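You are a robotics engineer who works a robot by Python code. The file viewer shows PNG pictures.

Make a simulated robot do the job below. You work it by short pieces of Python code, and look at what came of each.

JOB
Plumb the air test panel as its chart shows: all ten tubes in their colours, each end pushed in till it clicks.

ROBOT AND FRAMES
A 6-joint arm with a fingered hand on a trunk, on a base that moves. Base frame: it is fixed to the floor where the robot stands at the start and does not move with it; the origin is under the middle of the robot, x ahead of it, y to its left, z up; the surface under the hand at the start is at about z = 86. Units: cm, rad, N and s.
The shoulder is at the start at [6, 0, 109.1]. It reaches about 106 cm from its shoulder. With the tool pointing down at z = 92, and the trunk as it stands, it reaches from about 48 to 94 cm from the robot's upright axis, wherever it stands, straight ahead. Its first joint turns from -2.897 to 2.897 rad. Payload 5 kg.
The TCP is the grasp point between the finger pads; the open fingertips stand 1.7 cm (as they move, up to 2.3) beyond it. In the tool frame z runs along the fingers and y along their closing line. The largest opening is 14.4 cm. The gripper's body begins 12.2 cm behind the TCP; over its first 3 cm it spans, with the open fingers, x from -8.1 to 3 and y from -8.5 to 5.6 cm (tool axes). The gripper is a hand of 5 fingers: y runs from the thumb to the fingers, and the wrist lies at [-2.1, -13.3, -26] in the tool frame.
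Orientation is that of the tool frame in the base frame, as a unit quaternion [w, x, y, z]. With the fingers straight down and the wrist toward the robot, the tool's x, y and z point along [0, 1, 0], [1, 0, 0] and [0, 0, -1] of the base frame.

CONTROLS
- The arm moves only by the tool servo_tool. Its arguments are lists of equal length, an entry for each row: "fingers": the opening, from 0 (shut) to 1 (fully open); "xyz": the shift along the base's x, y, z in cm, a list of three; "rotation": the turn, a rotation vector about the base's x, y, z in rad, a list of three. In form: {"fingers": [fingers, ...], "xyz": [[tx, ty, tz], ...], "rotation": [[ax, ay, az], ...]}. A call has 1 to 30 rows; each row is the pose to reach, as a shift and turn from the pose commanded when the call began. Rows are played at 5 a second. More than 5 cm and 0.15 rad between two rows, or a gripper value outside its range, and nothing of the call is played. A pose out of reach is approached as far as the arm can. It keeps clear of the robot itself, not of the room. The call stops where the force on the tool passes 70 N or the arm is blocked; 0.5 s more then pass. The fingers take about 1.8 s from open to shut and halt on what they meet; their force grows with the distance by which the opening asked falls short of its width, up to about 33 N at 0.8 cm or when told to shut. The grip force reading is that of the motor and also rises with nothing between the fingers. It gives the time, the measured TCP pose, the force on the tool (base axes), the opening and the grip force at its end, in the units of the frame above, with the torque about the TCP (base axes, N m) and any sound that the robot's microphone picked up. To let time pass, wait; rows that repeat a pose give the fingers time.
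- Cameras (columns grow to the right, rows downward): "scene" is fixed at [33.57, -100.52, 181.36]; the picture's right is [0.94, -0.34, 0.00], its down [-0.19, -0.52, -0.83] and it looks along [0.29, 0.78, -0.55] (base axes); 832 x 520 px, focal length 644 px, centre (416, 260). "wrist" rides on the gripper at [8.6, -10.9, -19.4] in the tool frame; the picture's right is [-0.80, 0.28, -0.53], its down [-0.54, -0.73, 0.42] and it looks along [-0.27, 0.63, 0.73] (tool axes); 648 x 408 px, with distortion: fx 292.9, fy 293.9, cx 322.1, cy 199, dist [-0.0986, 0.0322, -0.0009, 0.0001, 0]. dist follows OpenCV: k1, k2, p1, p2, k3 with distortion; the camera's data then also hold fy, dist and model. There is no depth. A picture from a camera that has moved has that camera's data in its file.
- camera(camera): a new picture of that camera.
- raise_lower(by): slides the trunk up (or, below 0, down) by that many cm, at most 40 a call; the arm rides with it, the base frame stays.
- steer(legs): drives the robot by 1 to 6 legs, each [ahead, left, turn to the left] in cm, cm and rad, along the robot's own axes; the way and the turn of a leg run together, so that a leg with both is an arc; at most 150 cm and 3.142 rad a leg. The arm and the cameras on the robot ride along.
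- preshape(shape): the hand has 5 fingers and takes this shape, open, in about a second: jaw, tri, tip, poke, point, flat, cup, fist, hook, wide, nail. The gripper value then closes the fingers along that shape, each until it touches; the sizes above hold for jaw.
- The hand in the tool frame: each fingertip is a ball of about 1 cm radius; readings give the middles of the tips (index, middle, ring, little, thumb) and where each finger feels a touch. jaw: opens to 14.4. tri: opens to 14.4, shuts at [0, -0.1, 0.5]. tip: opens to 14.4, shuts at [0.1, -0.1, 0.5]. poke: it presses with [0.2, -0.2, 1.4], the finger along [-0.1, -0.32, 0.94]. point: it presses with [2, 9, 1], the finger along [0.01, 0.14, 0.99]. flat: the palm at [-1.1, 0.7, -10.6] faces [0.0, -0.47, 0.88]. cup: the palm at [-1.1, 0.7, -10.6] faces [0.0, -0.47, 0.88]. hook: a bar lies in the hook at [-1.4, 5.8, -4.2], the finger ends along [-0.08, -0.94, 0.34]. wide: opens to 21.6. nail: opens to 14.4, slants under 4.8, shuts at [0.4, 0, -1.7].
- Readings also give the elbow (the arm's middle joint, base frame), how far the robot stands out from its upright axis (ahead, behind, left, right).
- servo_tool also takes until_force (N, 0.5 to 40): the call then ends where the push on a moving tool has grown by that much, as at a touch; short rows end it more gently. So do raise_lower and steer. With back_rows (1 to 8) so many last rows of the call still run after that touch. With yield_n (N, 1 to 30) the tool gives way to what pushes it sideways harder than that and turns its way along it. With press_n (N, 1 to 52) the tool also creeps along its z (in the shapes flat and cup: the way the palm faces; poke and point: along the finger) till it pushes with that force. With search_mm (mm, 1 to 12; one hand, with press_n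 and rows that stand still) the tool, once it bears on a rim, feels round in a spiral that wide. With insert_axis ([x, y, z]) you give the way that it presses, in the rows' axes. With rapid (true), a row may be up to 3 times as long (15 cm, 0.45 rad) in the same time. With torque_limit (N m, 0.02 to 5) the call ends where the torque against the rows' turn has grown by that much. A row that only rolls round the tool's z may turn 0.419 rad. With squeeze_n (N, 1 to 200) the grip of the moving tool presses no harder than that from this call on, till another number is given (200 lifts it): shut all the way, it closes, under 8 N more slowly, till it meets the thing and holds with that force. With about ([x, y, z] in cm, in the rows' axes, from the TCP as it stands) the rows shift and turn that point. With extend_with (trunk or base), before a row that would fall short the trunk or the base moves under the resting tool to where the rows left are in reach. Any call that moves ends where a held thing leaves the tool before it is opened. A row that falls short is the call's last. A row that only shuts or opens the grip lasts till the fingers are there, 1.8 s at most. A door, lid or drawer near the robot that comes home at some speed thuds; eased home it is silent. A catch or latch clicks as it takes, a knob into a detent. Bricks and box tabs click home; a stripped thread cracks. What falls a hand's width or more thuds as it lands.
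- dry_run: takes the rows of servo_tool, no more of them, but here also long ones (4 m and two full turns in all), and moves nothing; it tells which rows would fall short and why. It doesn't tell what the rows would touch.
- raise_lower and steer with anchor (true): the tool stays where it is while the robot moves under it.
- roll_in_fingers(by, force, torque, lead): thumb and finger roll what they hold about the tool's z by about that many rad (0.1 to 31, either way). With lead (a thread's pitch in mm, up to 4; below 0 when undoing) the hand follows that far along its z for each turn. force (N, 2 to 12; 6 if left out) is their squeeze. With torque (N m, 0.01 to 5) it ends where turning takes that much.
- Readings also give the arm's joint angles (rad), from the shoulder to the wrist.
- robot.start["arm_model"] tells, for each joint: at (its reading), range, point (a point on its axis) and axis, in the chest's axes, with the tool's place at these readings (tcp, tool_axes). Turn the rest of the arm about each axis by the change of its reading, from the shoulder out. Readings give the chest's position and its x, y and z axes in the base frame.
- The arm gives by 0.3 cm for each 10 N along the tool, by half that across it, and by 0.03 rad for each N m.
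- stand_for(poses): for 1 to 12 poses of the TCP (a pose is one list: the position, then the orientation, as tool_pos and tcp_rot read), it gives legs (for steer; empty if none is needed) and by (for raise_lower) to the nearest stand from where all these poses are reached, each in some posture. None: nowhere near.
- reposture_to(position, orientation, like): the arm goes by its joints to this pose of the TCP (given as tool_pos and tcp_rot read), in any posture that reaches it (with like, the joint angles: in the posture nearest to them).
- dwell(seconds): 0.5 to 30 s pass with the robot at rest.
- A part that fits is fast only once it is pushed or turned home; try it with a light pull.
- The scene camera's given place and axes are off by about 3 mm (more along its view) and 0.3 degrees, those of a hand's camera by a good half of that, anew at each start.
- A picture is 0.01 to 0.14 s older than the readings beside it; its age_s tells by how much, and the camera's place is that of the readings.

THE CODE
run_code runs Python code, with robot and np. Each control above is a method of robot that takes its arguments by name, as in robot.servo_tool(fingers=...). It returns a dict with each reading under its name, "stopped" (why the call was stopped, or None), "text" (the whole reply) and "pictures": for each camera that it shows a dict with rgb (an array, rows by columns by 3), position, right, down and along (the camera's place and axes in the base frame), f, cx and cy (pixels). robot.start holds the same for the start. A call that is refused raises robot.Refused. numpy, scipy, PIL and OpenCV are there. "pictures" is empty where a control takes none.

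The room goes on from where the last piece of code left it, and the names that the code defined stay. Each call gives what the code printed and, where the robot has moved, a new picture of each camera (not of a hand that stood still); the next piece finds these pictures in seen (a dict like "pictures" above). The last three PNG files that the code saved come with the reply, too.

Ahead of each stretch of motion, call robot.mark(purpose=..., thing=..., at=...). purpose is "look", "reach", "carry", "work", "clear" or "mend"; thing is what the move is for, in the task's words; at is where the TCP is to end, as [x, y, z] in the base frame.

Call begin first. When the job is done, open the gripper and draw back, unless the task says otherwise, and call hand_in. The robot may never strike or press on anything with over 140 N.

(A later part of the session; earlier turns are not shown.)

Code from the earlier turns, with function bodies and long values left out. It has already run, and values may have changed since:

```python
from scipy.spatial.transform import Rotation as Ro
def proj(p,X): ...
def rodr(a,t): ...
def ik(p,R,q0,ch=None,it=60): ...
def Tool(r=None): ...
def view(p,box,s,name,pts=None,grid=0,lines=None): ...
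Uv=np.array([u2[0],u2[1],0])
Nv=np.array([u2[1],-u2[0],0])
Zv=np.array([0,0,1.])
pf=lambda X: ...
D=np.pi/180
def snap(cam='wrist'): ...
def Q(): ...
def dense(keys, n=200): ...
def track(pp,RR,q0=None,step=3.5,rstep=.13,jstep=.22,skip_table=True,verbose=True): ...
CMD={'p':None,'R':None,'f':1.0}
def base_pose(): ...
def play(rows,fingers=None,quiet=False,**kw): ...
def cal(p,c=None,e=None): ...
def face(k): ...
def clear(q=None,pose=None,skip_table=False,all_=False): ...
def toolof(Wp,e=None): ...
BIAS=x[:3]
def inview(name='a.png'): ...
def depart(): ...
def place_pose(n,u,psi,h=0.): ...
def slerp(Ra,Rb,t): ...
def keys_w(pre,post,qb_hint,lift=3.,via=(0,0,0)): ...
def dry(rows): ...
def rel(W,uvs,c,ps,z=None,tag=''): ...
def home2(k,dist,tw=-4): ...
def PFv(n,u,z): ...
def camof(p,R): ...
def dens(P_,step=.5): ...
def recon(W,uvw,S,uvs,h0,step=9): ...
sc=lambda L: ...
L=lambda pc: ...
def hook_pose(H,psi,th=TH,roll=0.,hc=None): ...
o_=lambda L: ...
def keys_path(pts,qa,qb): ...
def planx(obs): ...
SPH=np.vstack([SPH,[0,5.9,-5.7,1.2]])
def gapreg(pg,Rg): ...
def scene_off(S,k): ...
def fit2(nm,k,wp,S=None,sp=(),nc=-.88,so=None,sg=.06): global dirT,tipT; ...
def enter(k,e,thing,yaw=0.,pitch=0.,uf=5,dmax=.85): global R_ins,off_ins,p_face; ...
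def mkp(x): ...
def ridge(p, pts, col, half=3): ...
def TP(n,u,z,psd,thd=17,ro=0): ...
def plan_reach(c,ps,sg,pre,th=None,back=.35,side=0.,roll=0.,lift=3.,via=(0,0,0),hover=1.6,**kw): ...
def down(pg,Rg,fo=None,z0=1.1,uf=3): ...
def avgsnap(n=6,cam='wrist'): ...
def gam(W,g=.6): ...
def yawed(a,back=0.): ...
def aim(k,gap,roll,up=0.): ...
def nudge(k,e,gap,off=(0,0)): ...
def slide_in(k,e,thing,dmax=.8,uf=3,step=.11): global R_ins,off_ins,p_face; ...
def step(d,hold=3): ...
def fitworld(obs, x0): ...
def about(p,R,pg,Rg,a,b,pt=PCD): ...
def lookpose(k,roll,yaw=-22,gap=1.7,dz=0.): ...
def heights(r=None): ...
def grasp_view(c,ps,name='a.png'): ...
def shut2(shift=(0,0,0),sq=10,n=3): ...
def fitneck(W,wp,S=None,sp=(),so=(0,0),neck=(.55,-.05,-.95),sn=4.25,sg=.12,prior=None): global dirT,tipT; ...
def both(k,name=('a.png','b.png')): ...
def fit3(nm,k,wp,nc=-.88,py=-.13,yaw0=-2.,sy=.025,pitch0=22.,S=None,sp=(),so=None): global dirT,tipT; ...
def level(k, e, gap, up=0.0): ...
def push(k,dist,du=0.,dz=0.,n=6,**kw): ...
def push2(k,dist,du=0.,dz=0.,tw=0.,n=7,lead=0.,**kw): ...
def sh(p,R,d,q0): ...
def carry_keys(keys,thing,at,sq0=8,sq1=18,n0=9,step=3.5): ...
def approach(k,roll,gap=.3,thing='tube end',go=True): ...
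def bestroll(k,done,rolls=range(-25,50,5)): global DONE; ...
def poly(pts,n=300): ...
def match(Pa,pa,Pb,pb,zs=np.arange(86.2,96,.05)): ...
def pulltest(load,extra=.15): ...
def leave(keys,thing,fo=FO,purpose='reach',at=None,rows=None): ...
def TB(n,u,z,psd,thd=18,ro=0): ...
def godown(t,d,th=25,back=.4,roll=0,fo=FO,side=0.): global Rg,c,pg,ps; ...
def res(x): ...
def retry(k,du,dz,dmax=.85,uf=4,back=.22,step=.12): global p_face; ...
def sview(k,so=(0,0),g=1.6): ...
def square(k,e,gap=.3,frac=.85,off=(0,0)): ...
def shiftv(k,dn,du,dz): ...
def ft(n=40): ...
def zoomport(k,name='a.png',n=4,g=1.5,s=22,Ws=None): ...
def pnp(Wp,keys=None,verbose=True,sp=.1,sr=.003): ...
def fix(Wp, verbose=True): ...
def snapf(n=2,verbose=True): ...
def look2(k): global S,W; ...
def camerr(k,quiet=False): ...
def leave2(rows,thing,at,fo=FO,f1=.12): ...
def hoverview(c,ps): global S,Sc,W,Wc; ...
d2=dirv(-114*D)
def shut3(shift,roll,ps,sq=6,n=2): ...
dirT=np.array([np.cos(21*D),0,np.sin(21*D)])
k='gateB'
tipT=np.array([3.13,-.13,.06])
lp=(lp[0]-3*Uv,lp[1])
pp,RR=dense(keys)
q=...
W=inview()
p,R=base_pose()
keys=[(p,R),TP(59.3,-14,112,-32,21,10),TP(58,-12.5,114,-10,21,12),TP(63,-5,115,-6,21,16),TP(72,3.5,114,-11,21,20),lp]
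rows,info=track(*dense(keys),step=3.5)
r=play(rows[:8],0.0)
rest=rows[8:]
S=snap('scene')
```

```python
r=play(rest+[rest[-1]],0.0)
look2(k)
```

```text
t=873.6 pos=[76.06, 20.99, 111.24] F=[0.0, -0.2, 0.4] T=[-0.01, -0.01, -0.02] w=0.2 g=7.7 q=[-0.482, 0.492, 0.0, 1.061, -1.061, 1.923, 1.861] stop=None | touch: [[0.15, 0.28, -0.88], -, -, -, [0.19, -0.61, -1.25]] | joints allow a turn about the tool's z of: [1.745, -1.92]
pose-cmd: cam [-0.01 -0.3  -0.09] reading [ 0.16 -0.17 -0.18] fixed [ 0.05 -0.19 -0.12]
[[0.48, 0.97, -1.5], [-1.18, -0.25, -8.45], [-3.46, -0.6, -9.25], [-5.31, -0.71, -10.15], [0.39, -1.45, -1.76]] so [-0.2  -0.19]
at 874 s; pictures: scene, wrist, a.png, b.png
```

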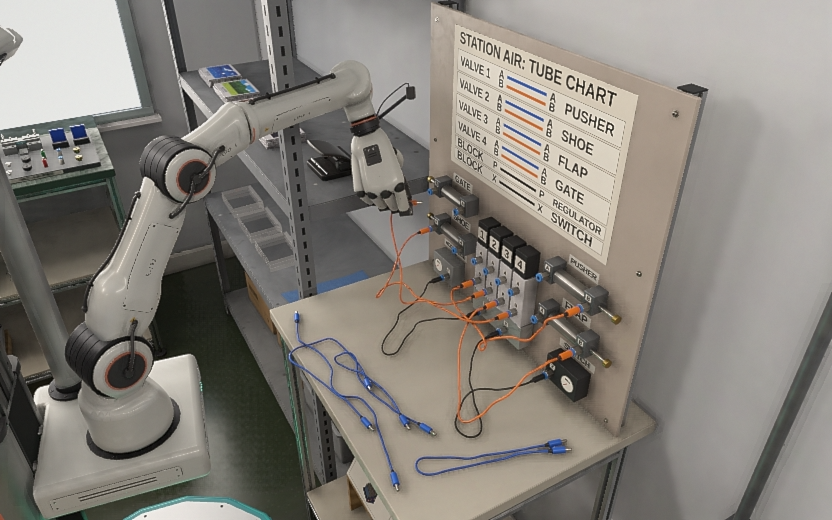

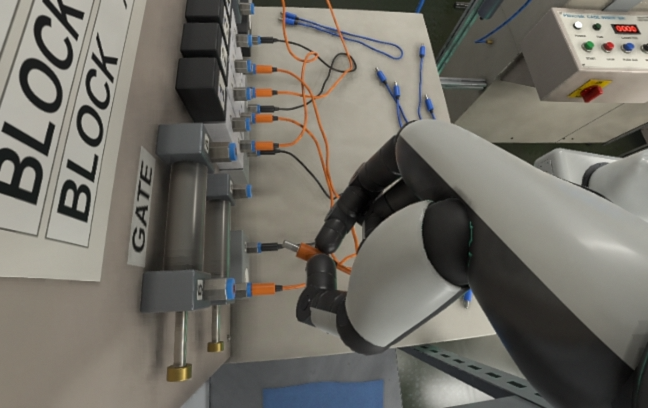

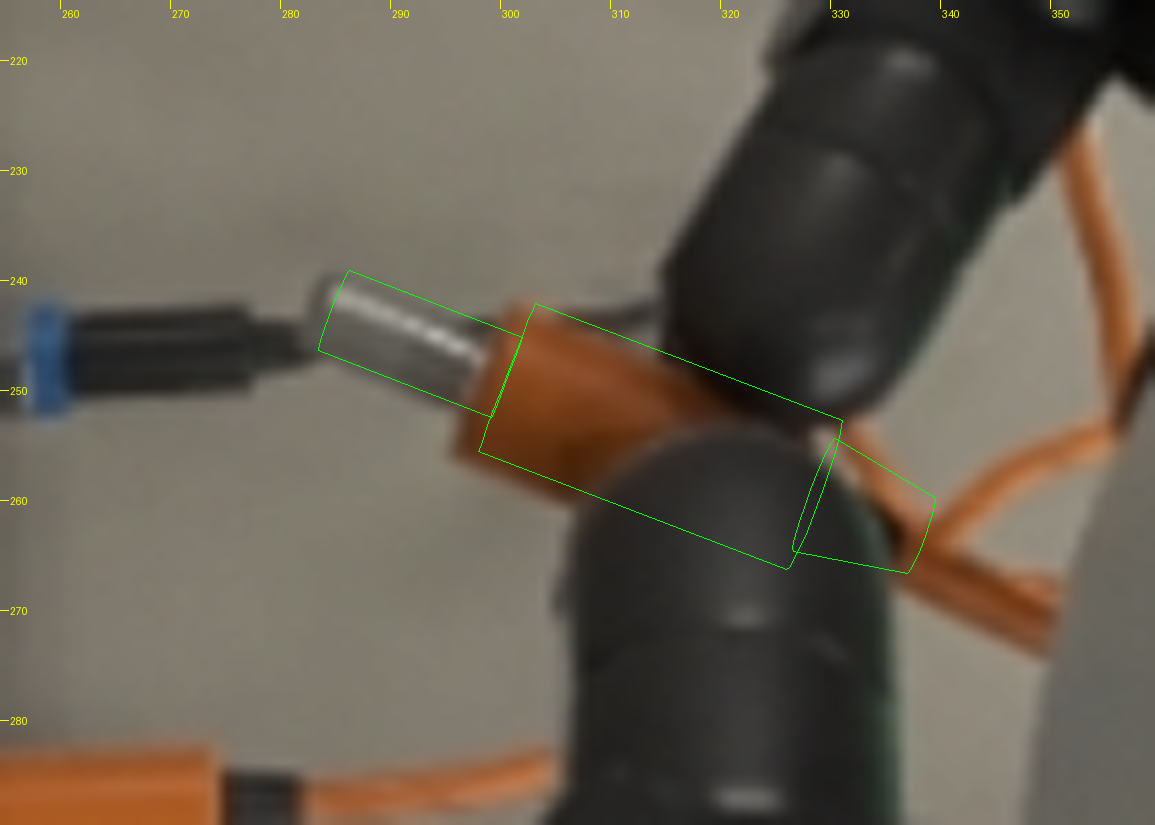

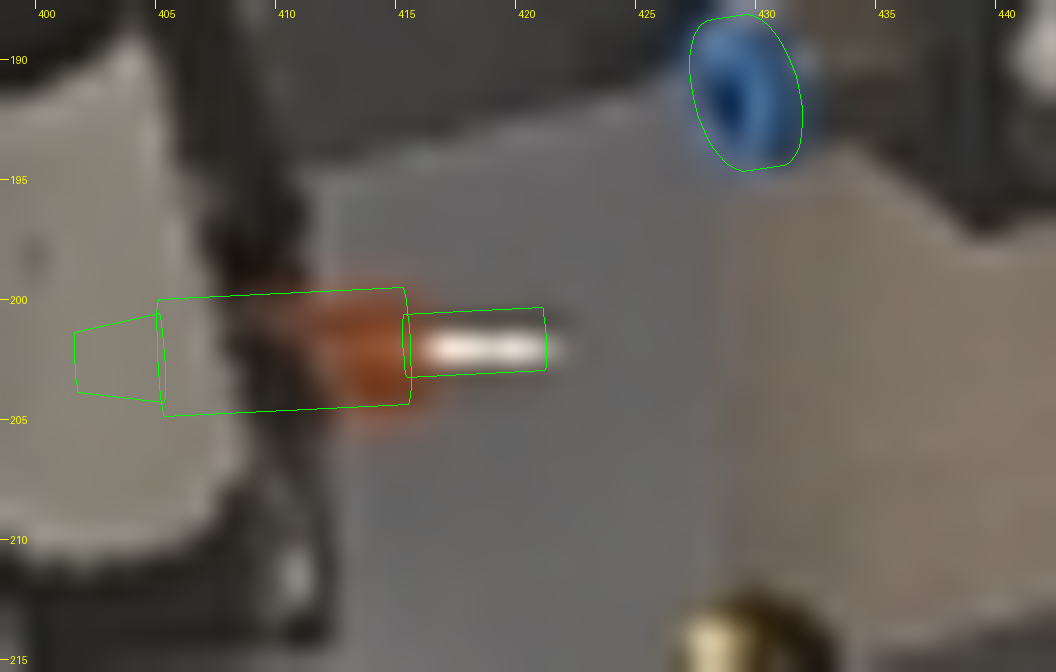

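```python
wp=[(0,(283.7,242.8)),(1.3,(298.7,249.1)),(4.4,(336.3,265.2))]
fit3('a',k,wp,sy=.08,S=S,sp=[(0,(421.9,202.0)),(1.3,(416.0,202.25))],py=-.2,nc=-1.02,pitch0=21,yaw0=0)
```

```text
tip [ 3.18 -0.08  0.25] pitch,yaw [21.77  2.69] pinch [ 0.28 -0.22 -0.9 ] res [-0.4 -0.4  0.5  0.3 -0.9 -0.8 -1.4  0.3 -0.9 -0.4 -0.3 -0.6  0.7  0.1  0.6]
model px tip [283.54 242.65] front [298.92 249.22] end [335.93 264.87]
tip rel port (n,u,z) [-3.85 -3.23 -0.28] dir yaw,pitch [-26.39  -1.43]
at 874 s; pictures: b.png, a.png
```

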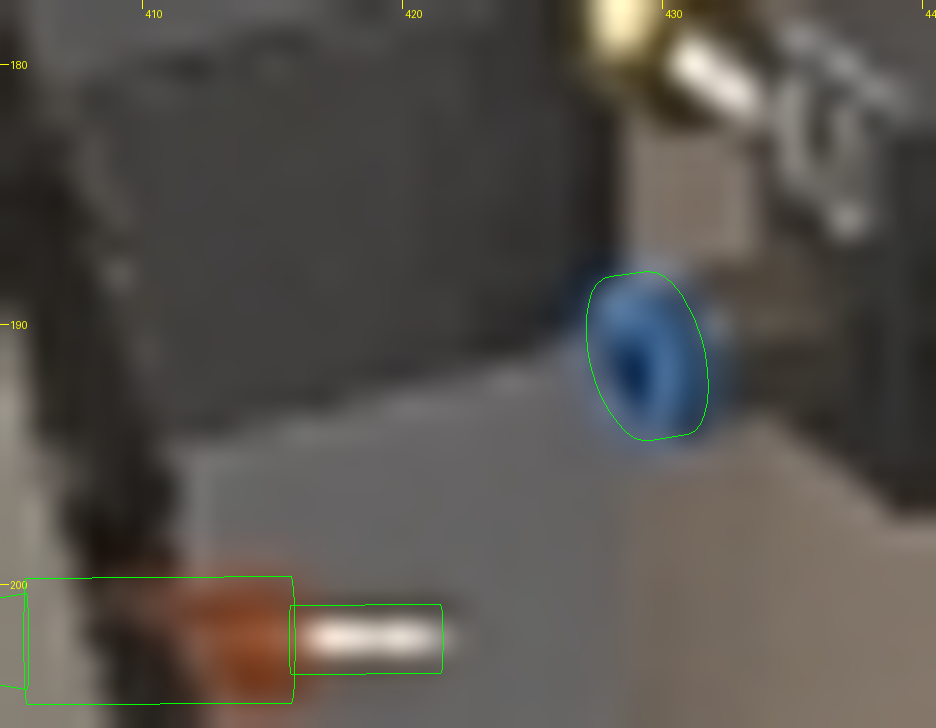

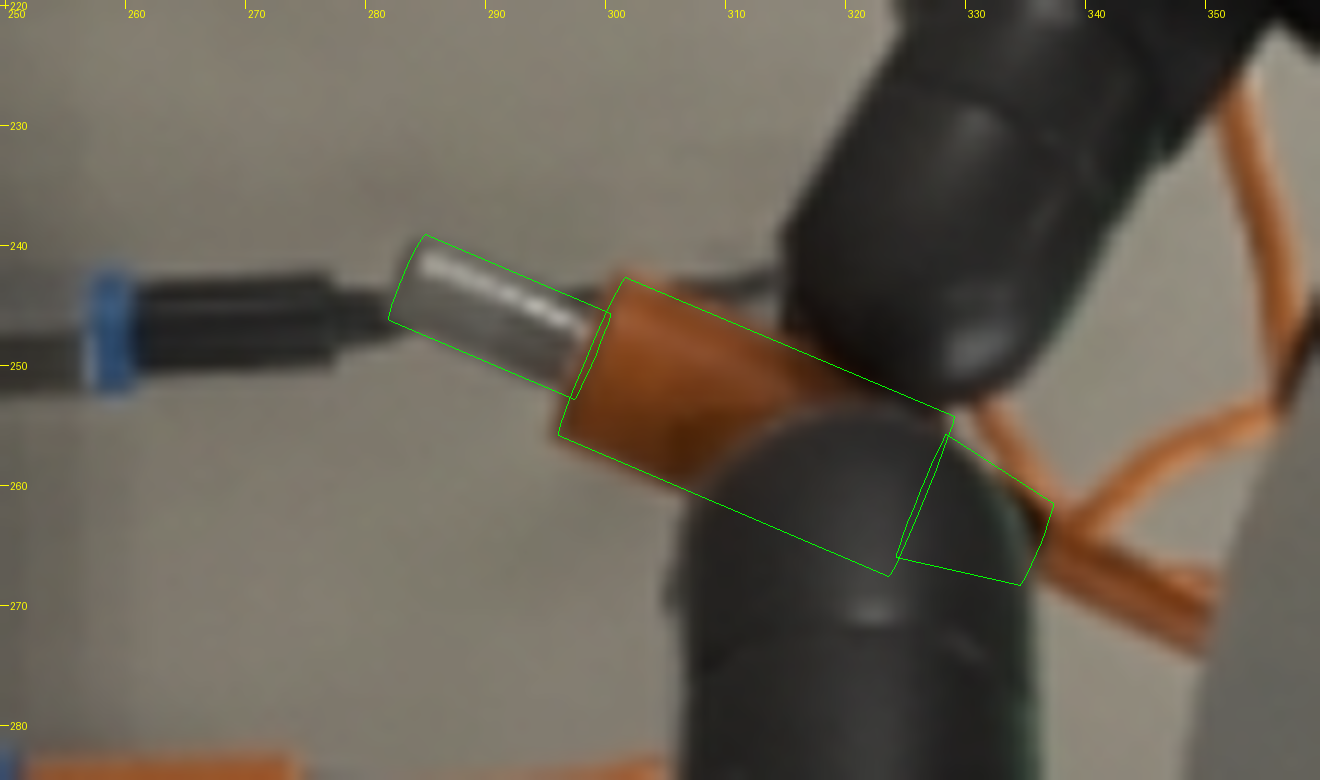

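```python
def vis(pose,X):
    p,R=pose;p=p+BIAS;C=cal(S)['position'];v=(C-X)/np.linalg.norm(C-X)
    ch=[((.45,1.1,-1.5),1.0),((.4,3.6,-3.2),1.15),((.4,6.0,-5.5),1.3),((1,4.5,-9),1.7),((1,0,-13.5),2.5)]
    best=9
    for (a,ra),(b,rb) in zip(ch[:-1],ch[1:]):
        for t_ in np.linspace(0,1,8):
            c_=p+R@(np.array(a)*(1-t_)+np.array(b)*t_)-X;best=min(best,np.linalg.norm(c_-v*(c_@v))-(ra*(1-t_)+rb*t_))
    return round(best,2)
T=toolof(W);print('now',vis((T[0]-BIAS,T[1]),T[0]+T[1]@tipT),vis((T[0]-BIAS,T[1]),T[0]+T[1]@(tipT-2*dirT)))
for ro in (0,5,10,15,20):
    P_=aim(k,.3,ro);print(ro,vis(P_,face(k)-.3*Nv),clear(ik(*P_,Q())[0],skip_table=True,all_=True)[:2],clear(ik(*aim(k,-2.2,ro),Q())[0],skip_table=True,all_=True)[:2])
```

```text
now 2.08 0.2
0 -0.64 [(0.2, 'post:fa4'), (4.6, 'gateB:idx2')] [(0.6, 'post:fa3'), (2.1, 'parts:idx')]
5 -0.78 [(1.3, 'post:fa4'), (4.6, 'gateB:idx2')] [(2.1, 'parts:idx'), (2.3, 'post:fa3')]
10 -0.84 [(2.9, 'post:fa4'), (4.6, 'gateB:idx2')] [(2.1, 'parts:idx'), (3.1, 'gateB:idx2')]
15 -0.9 [(4.6, 'gateB:idx2'), (4.6, 'parts:idx')] [(2.1, 'parts:idx'), (3.0, 'gateA:pip')]
20 -1.0 [(4.5, 'gateA:pip'), (4.6, 'gateB:idx2')] [(2.1, 'parts:idx'), (2.6, 'gateA:pip')]
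at 874 s; pictures: none, as the robot has not moved
```

```python
def approach(k,roll,gap=.3,sq=8,dz=0.):
    p,R=base_pose();pe,Re=aim(k,gap,roll);pe=pe+dz*Zv;qf=ik(*aim(k,-1.7,roll),Q())[0];print('at full depth',qf.round(2),clear(qf,skip_table=True,all_=True))
    t0=p+R@tipT;t1=pe+Re@tipT;g0=(t1-t0)@Nv;rv=Ro.from_matrix(Re@R.T).as_rotvec();keys=[]
    for a,b in ((0,0),(.4,.3),(.8,.62),(1,.86),(1,1)):
        Ri=Ro.from_rotvec(rv*a).as_matrix()@R;lat=(t1-t0)-g0*Nv;keys.append((t0+b*g0*Nv+a*lat-Ri@tipT,Ri))
    rows,info=track(*dense(keys),step=1.2,rstep=.11)
    assert info['ok'] and info['lim']>0 and info['clear'][0]>.3
    r=play(rows+[rows[-1]],0.0,squeeze_n=sq);print(r['fingertips']);return camerr(k)
e,W=approach(k,15)
zoomport(k,'c.png',n=2);sview(k);
```

```text
at full depth [-0.46  0.54  0.    1.01 -0.98  1.67  1.53] [(2.6, 'parts:idx'), (3.3, 'gateA:pip'), (3.4, 'gateB:idx2'), (5.1, 'panel:cam')]
{'ok': True, 'n': 7, 'lim': 0.93, 'minj6': 1.62, 'clear': (3.9, 'post:fa4'), 'qend': array([-0.47,  0.47,  0.  ,  1.12, -0.97,  1.63,  1.57])}
t=875.6 pos=[78.81, 23.19, 111.58] F=[-0.2, -0.2, -0.7] T=[0.02, -0.02, -0.01] w=0.3 g=3.7 q=[-0.471, 0.463, 0.0, 1.119, -0.97, 1.625, 1.576] stop=None | touch: [[0.01, 0.33, -0.76], -, -, -, [0.15, -0.75, -1.01]] | joints allow a turn about the tool's z of: [0.524, -1.222]
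[[0.51, 1.14, -1.58], [-1.19, -0.34, -7.85], [-3.56, -0.68, -8.96], [-5.24, -0.94, -9.75], [0.31, -1.47, -1.7]]
pose-cmd: cam [-0.   -0.31  0.08] reading [-0.02 -0.06  0.08] fixed [-0.   -0.14  0.02]
tip rel port [-0.31 -0.14  0.04] yaw,pitch [0.1 0.2]
px/cm 12.8 image-down per cm u,z [13.0, -2.8]
at 876 s; pictures: scene, wrist, a.png, c.png, b.png
```

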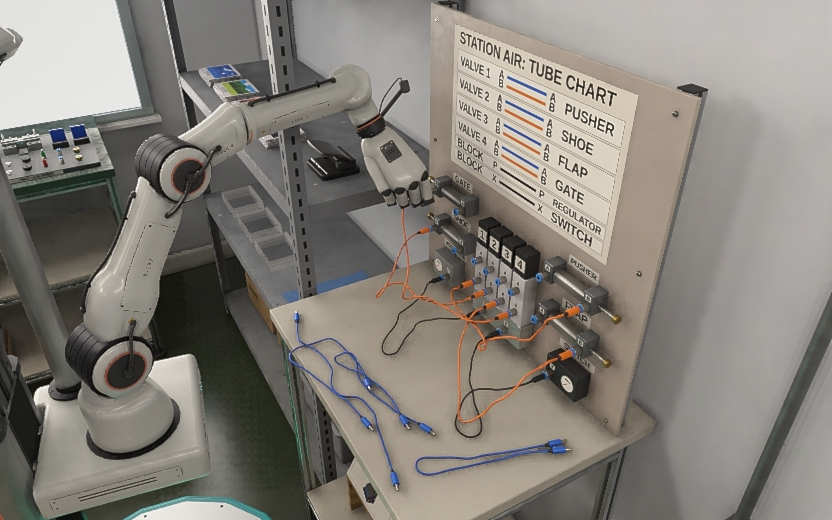

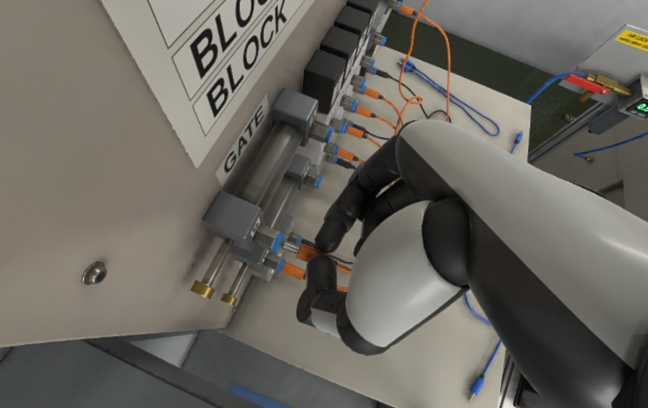

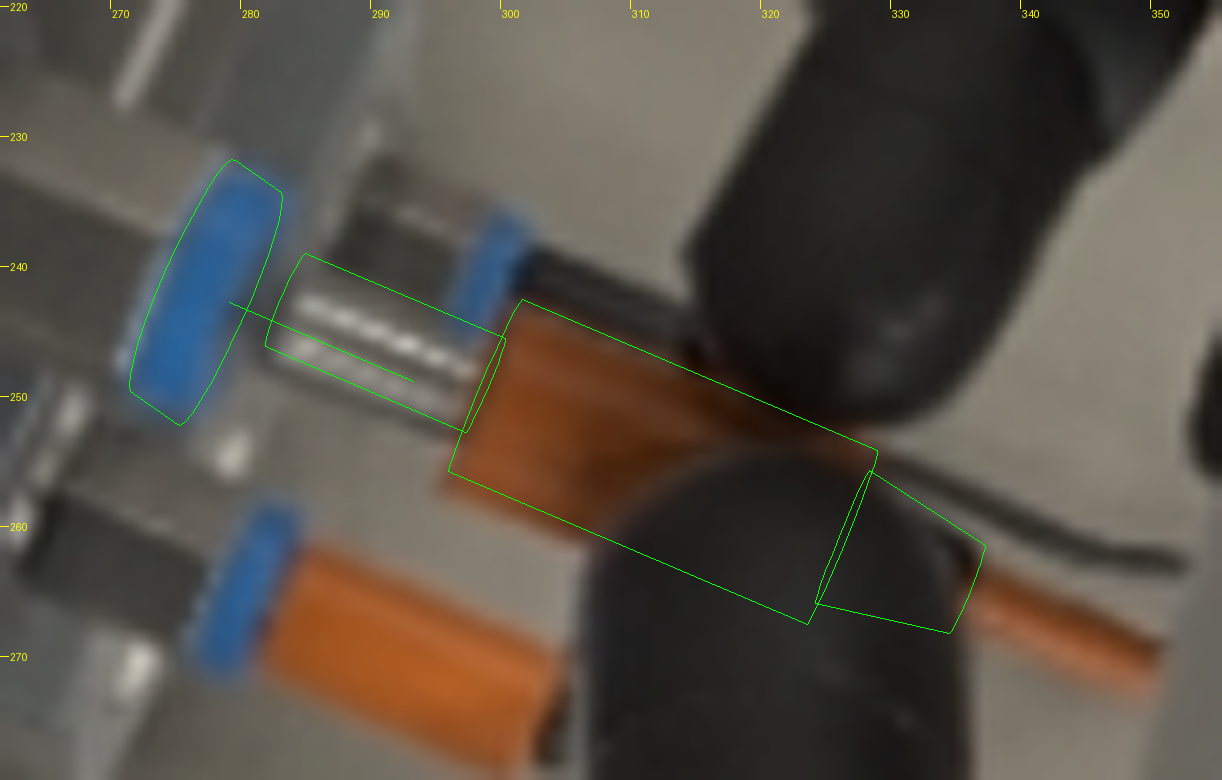

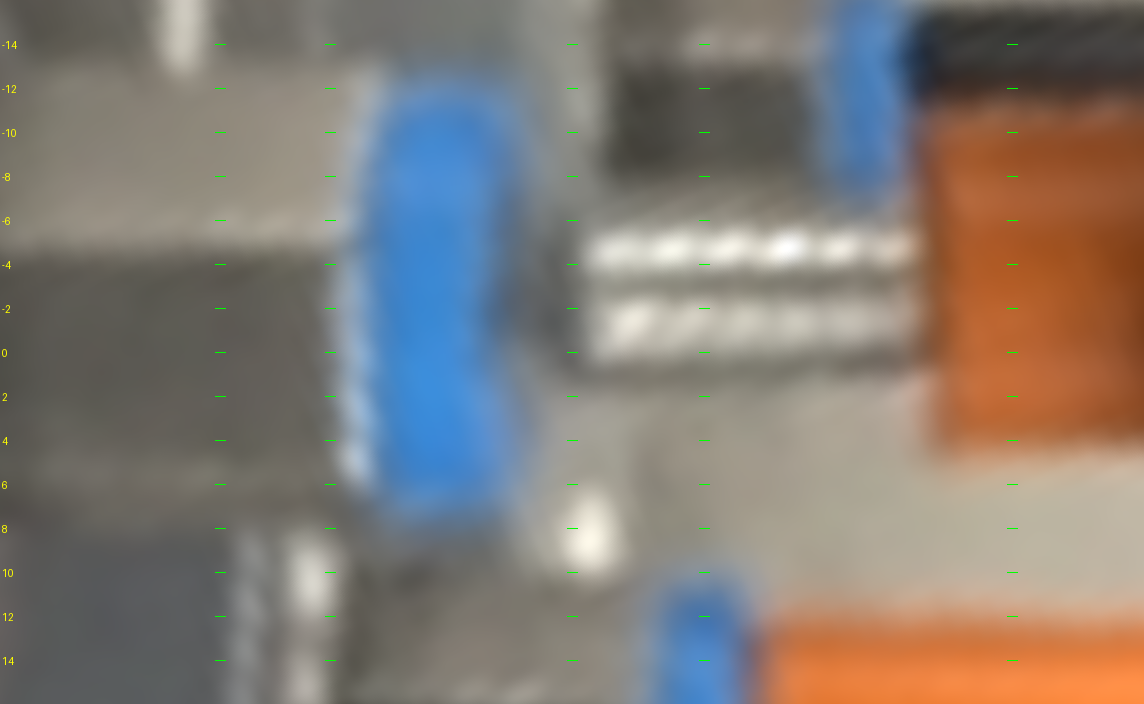

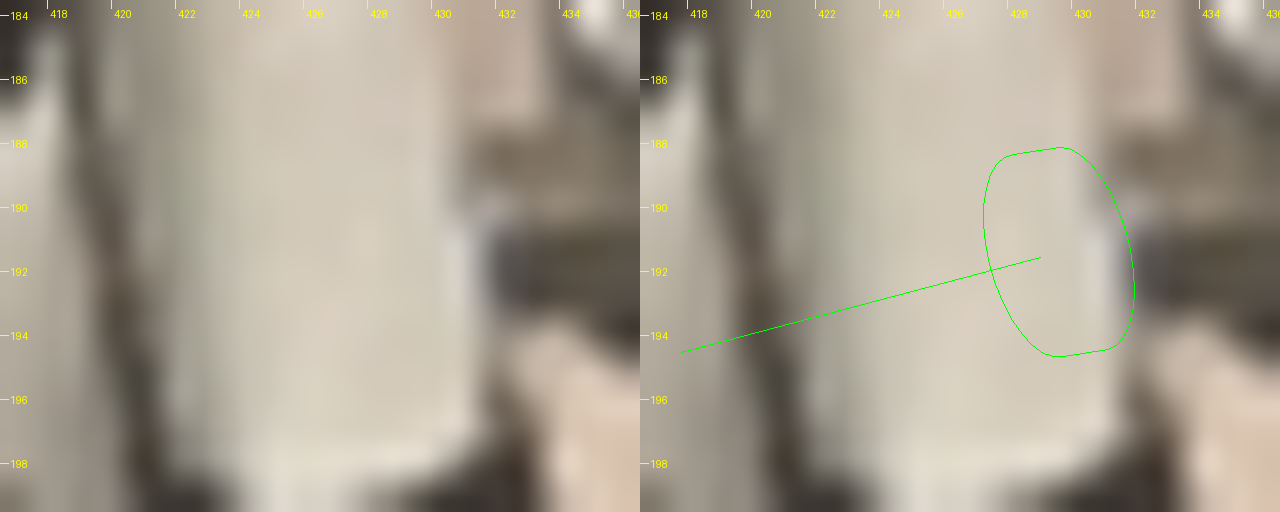

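```python
e=np.array([-.25,-.01,0.])
r,dep=slide_in(k,e,'orange tube end into GATE B',dmax=.85,uf=3,step=.13)
e2,W=camerr(k);zoomport(k,'c.png',n=2)
```

```text
depth [0.85 0.01 0.04] F [-2.1  0.9 -1.3] w 0.21 g 6.2 stop stopped in row 8:  of 8 heard None [[0.14, 0.28, -0.88], None, None, None, [0.47, -0.8, -0.8]]
pose-cmd: cam [-0.13 -0.05 -0.14] reading [0. 0. 0.] fixed [-0.14 -0.07 -0.12]
tip rel port [ 0.64 -0.11  0.02] yaw,pitch [0.  0.2]
px/cm 12.9 image-down per cm u,z [13.0, -2.9]
at 878 s; pictures: scene, wrist, a.png, c.png
```

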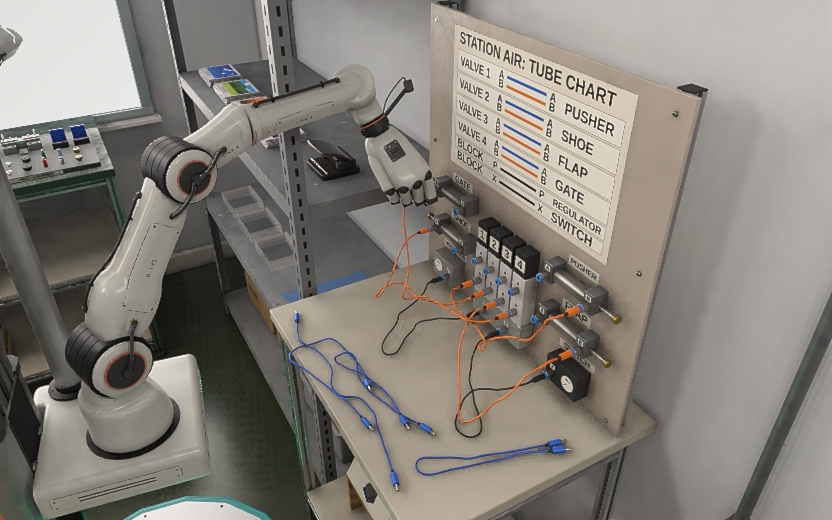

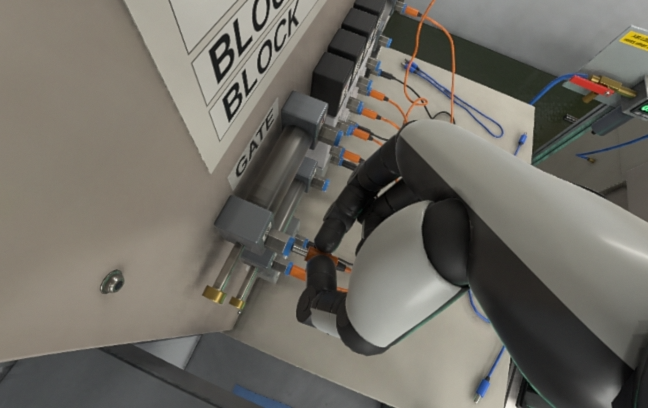

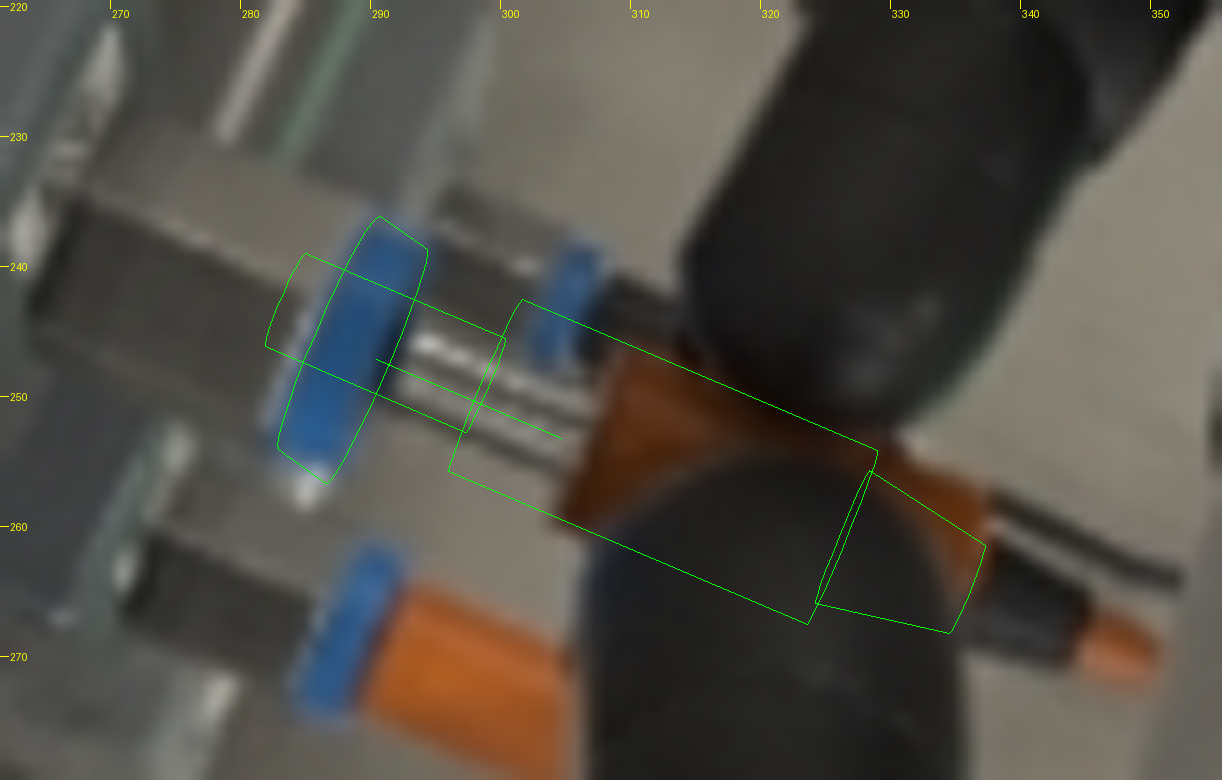

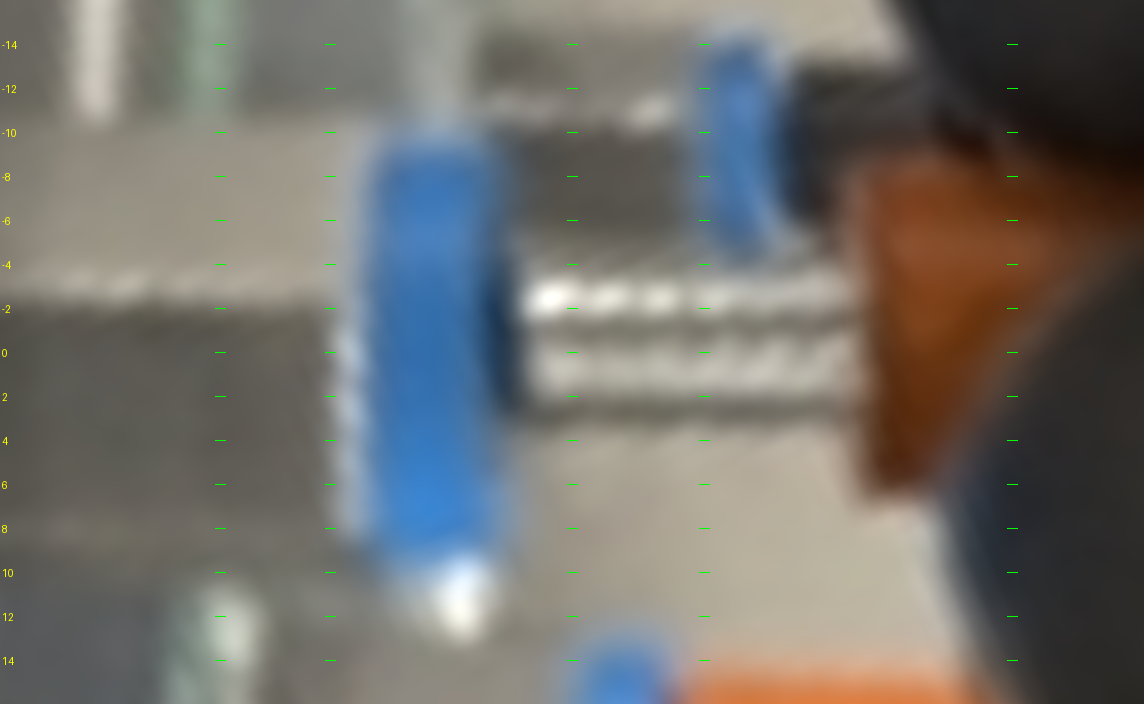

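```python
tipT=tipT-.7*dirT
robot.mark(purpose='mend',thing='aim of orange tube end at GATE B',at=(Tool()[0]-1.2*Nv).tolist())
CMD['p']=None;p,R=Tool();t=p+R@tipT
def yw(a,b):
    Rn=rodr(Zv,a*D)@R;return t-b*Nv-Rn@tipT,Rn
for a in (-12,-16,-20,-24):
    P_=yw(a,1.2);print(a,vis(P_,t+BIAS-1.2*Nv),vis(P_,P_[0]+BIAS+P_[1]@(tipT-1.3*dirT)),clear(ik(*P_,Q())[0],skip_table=True,all_=True)[:2])
```

```text
-12 0.18 -0.96 [(3.2, 'post:fa4'), (4.6, 'parts:thb2')]
-16 0.7 -0.49 [(2.7, 'post:fa3'), (4.3, 'parts:thb2')]
-20 1.22 0.01 [(2.0, 'post:fa3'), (3.9, 'parts:thb2')]
-24 1.32 0.09 [(1.3, 'post:fa3'), (3.5, 'parts:thb2')]
at 878 s; pictures: none, as the robot has not moved
```

```python
rows,info=track(*dense([(p,R),yw(-2,.35),yw(-10,.8),yw(-19,1.1)]),step=1.2,rstep=.11)
assert info['ok'] and info['clear'][0]>1
r=play(rows+[rows[-1]],0.0,squeeze_n=18)
look2(k)
```

```text
{'ok': True, 'n': 6, 'lim': 0.83, 'minj6': 1.65, 'clear': (2.1, 'post:fa3'), 'qend': array([-0.52,  0.63,  0.  ,  0.87, -1.18,  1.99,  1.7 ])}
t=879.6 pos=[78.68, 24.08, 111.46] F=[0.9, -0.6, -0.9] T=[0.02, -0.02, 0.02] w=0.2 g=8.3 q=[-0.527, 0.616, 0.0, 0.885, -1.173, 1.979, 1.714] stop=None | touch: [[0.33, 0.3, -0.96], -, -, -, [0.31, -0.71, -1.04]] | joints allow a turn about the tool's z of: [0.349, -1.745]
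pose-cmd: cam [-0.21  0.03  0.02] reading [-0.12  0.12 -0.16] fixed [-0.19 -0.   -0.04]
[[0.43, 1.03, -1.56], [-1.13, -0.33, -8.22], [-3.6, -0.62, -9.29], [-5.34, -0.83, -9.96], [0.38, -1.46, -1.68]] so [ 0.01 -0.19]
at 880 s; pictures: scene, wrist, a.png, b.png
```

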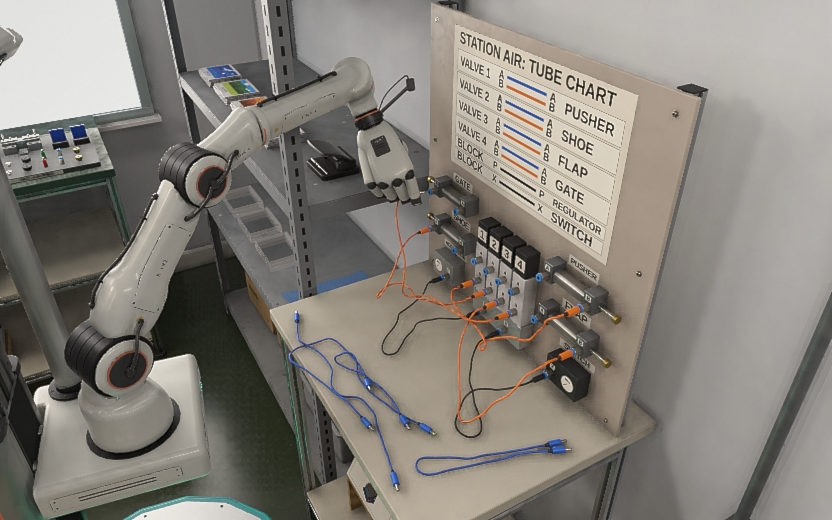

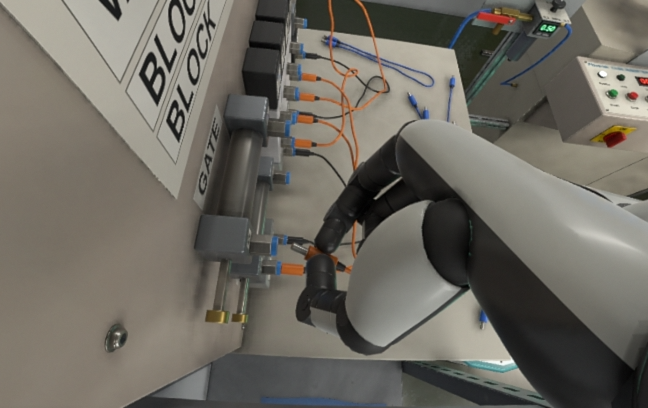

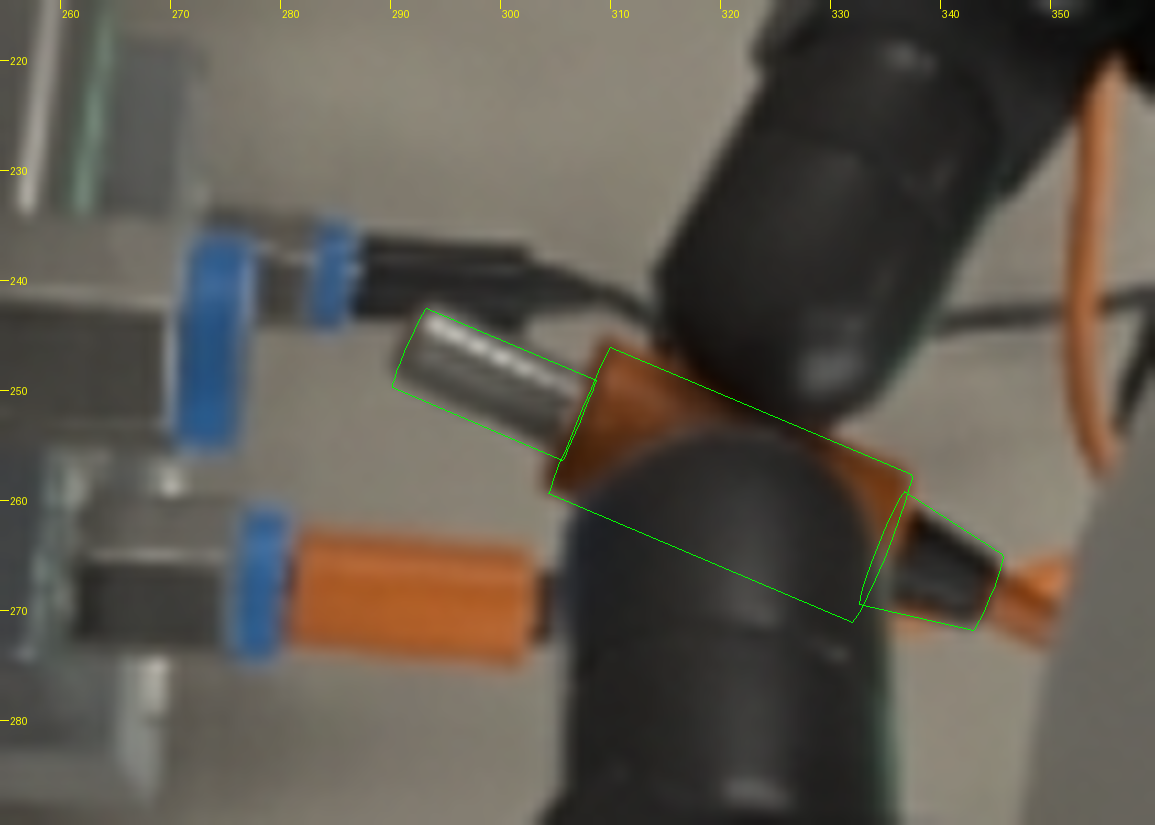

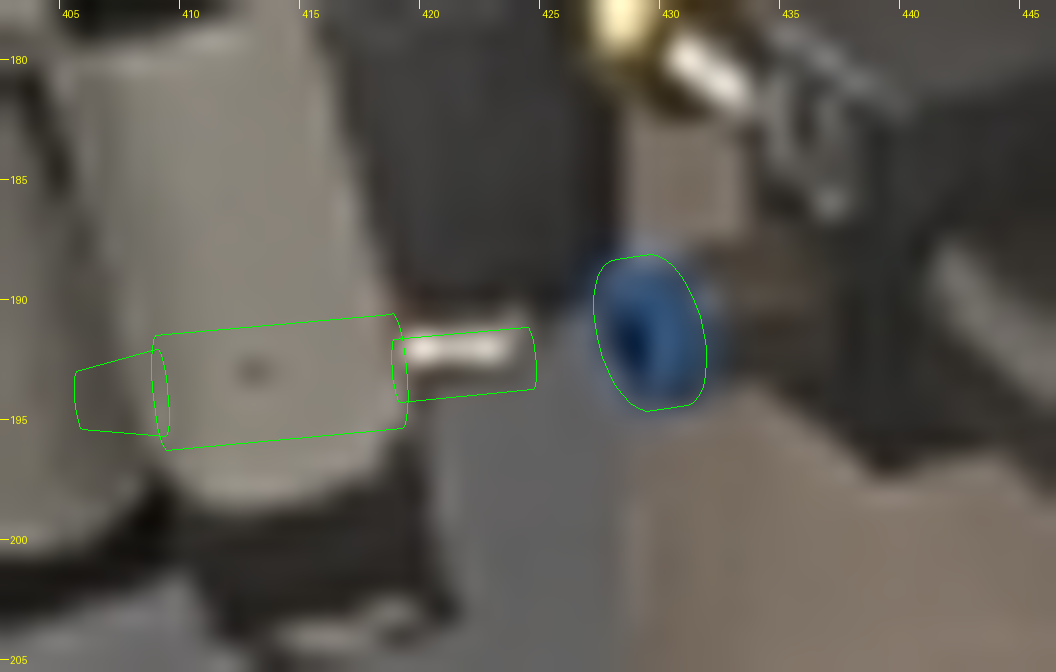

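```python
Ss=[snap('scene') for i in range(6)];A=np.mean([s['rgb'] for s in Ss],0)
np.set_printoptions(linewidth=200)
print(np.arange(417,433));
for y in range(187,197): print(y,A[y,417:433,0].round().astype(int))
S=dict(Ss[0]);S['rgb']=np.clip(A*1.7,0,255).astype(np.uint8);view(S,(415,185,435,199),55,'c.png',None,1)
u=proj(cal(S),face(k));print(u,[ (proj(cal(S),face(k)+v)-u).round(2) for v in (Nv,Uv,Zv)])
```

```text
[417 418 419 420 421 422 423 424 425 426 427 428 429 430 431 432]
187 [137  81  58  61  56  55  55  52  50  50  41  46 108 119 119 120]
188 [136 106  60  60  56  57  56  55  50  48  35  44 106 112  95  77]
189 [136 121  66  58  58  58  50  49  44  41  39  63  71  65  64  74]
190 [137 142  91  56  53  52  49  64  42  41  54  54  50  51  57  90]
191 [137 141 105 104  93 105 110 119  67  79  86  42  23  51  50  63]
192 [137 137 135 230 195 196 203 120  88  95  93  51  10  52  48  54]
193 [138 138 128 104  84  90  99  90 100  98  96  82  35  53  43  55]
194 [139 141 140  80 100 102  99 100 101  97  96  95  66  61  54  81]
195 [141 144 128  90 104 103 101  99  98  96  96  97  96 100 109 114]
196 [143 140  77  74 104 101  99  98  98  98  98  99 108 112 116 118]
[429.05 191.55] [array([ 3.7 , -0.99]), array([-2.19, -1.72]), array([ 0.04, -3.87])]
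at 880 s; pictures: c.png
```

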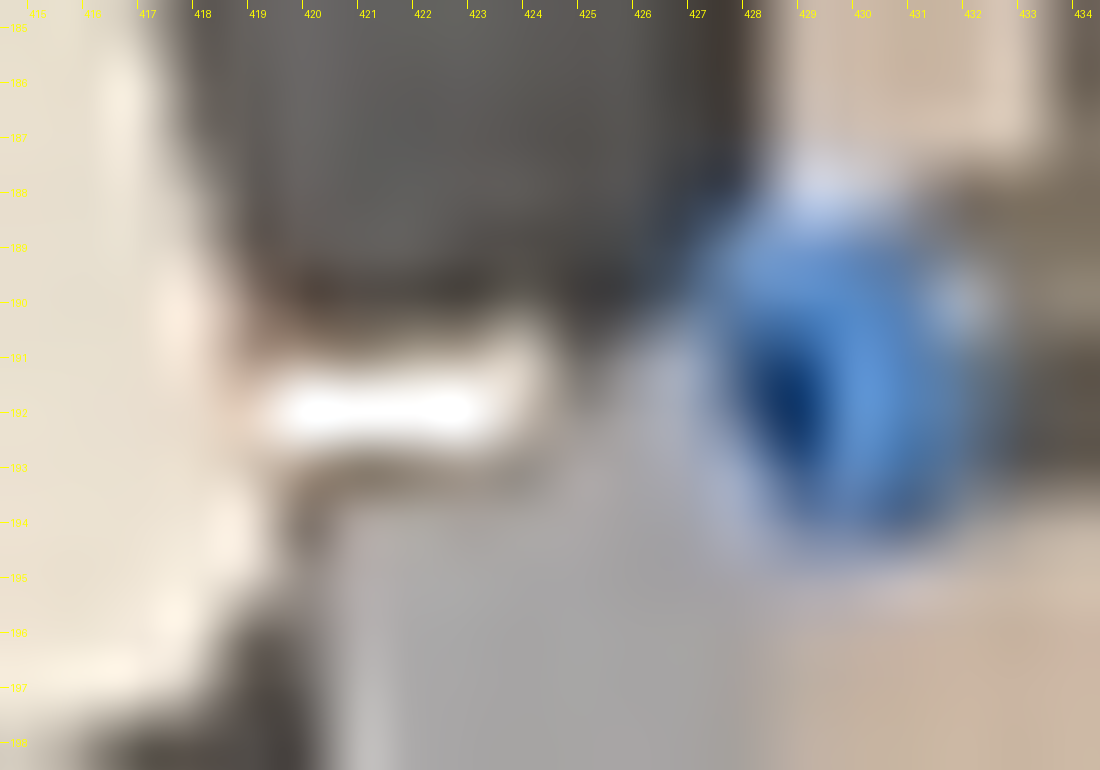

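```python
S=dict(Ss[0]);S['rgb']=A.round().astype(np.uint8)
wp=[(0,(291.6,245.7)),(1.3,(306.7,252.4)),(4.4,(344.6,268.3))]
fit3('a',k,wp,sy=.08,S=S,sp=[(0,(424.6,191.6)),(.7,(421.5,192.0))],py=-.2,nc=-1.0,pitch0=20,yaw0=2,so=(0,-.15))
robot.mark(purpose='work',thing='orange tube end into GATE B',at=aim(k,-1.3,15)[0].tolist())
def approach(k,roll,gap=.3,dz=0.,du=0.):
    p,R=base_pose();pe,Re=aim(k,gap,roll);pe=pe+dz*Zv+du*Uv;qf=ik(*aim(k,-1.7,roll),Q())[0];print('at full depth',qf.round(2),clear(qf,skip_table=True,all_=True))
    t0=p+R@tipT;t1=pe+Re@tipT;g0=(t1-t0)@Nv;rv=Ro.from_matrix(Re@R.T).as_rotvec();keys=[]
    for a,b in ((0,0),(.4,.3),(.8,.62),(1,.86),(1,1)):
        Ri=Ro.from_rotvec(rv*a).as_matrix()@R;lat=(t1-t0)-g0*Nv;keys.append((t0+b*g0*Nv+a*lat-Ri@tipT,Ri))
    rows,info=track(*dense(keys),step=1.2,rstep=.11)
    assert info['ok'] and info['lim']>0 and info['clear'][0]>.3
    r=play(rows+[rows[-1]],0.0);print(r['fingertips']);return camerr(k)
e,W=approach(k,15,du=.1)
zoomport(k,'c.png',n=2)
```

```text
tip [ 2.6  -0.16 -0.15] pitch,yaw [19.68  1.66] pinch [ 0.3  -0.23 -0.97] res [ 0.1  0.2  1.2  0.  -0.9 -0.5  0.2  0.2  0.6  0.1  0.  -0.9  0.  -0.  -0.1]
model px tip [291.65 245.78] front [307.19 252.42] end [344.24 268.08]
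tip rel port (n,u,z) [-1.2  -0.04  0.26] dir yaw,pitch [-18.59   2.55]
at full depth [-0.46  0.61  0.    0.89 -1.01  1.77  1.45] [(1.9, 'parts:idx'), (2.9, 'gateA:pip'), (3.0, 'gateB:idx2'), (3.4, 'panel:cam')]
{'ok': True, 'n': 6, 'lim': 0.84, 'minj6': 1.72, 'clear': (2.1, 'post:fa3'), 'qend': array([-0.47,  0.53,  0.  ,  1.01, -1.  ,  1.73,  1.5 ])}
t=881.5 pos=[79.26, 23.34, 111.4] F=[-0.8, 0.4, 0.5] T=[-0.03, -0.03, 0.0] w=0.17 g=7.9 q=[-0.468, 0.529, 0.0, 1.009, -0.998, 1.73, 1.499] stop=None | touch: [[0.31, 0.31, -1.0], -, -, -, [0.29, -0.67, -0.92]] | joints allow a turn about the tool's z of: [0.349, -1.222]
[[0.43, 1.03, -1.56], [-1.13, -0.33, -8.22], [-3.6, -0.62, -9.29], [-5.34, -0.83, -9.96], [0.38, -1.46, -1.68]]
pose-cmd: cam [-0.14 -0.05 -0.12] reading [-0.19 -0.09 -0.03] fixed [-0.13 -0.12 -0.06]
tip rel port [-0.43 -0.03 -0.06] yaw,pitch [-0.2  0. ]
px/cm 13.0 image-down per cm u,z [13.1, -3.1]
at 881 s; pictures: scene, wrist, b.png, a.png, c.png
```

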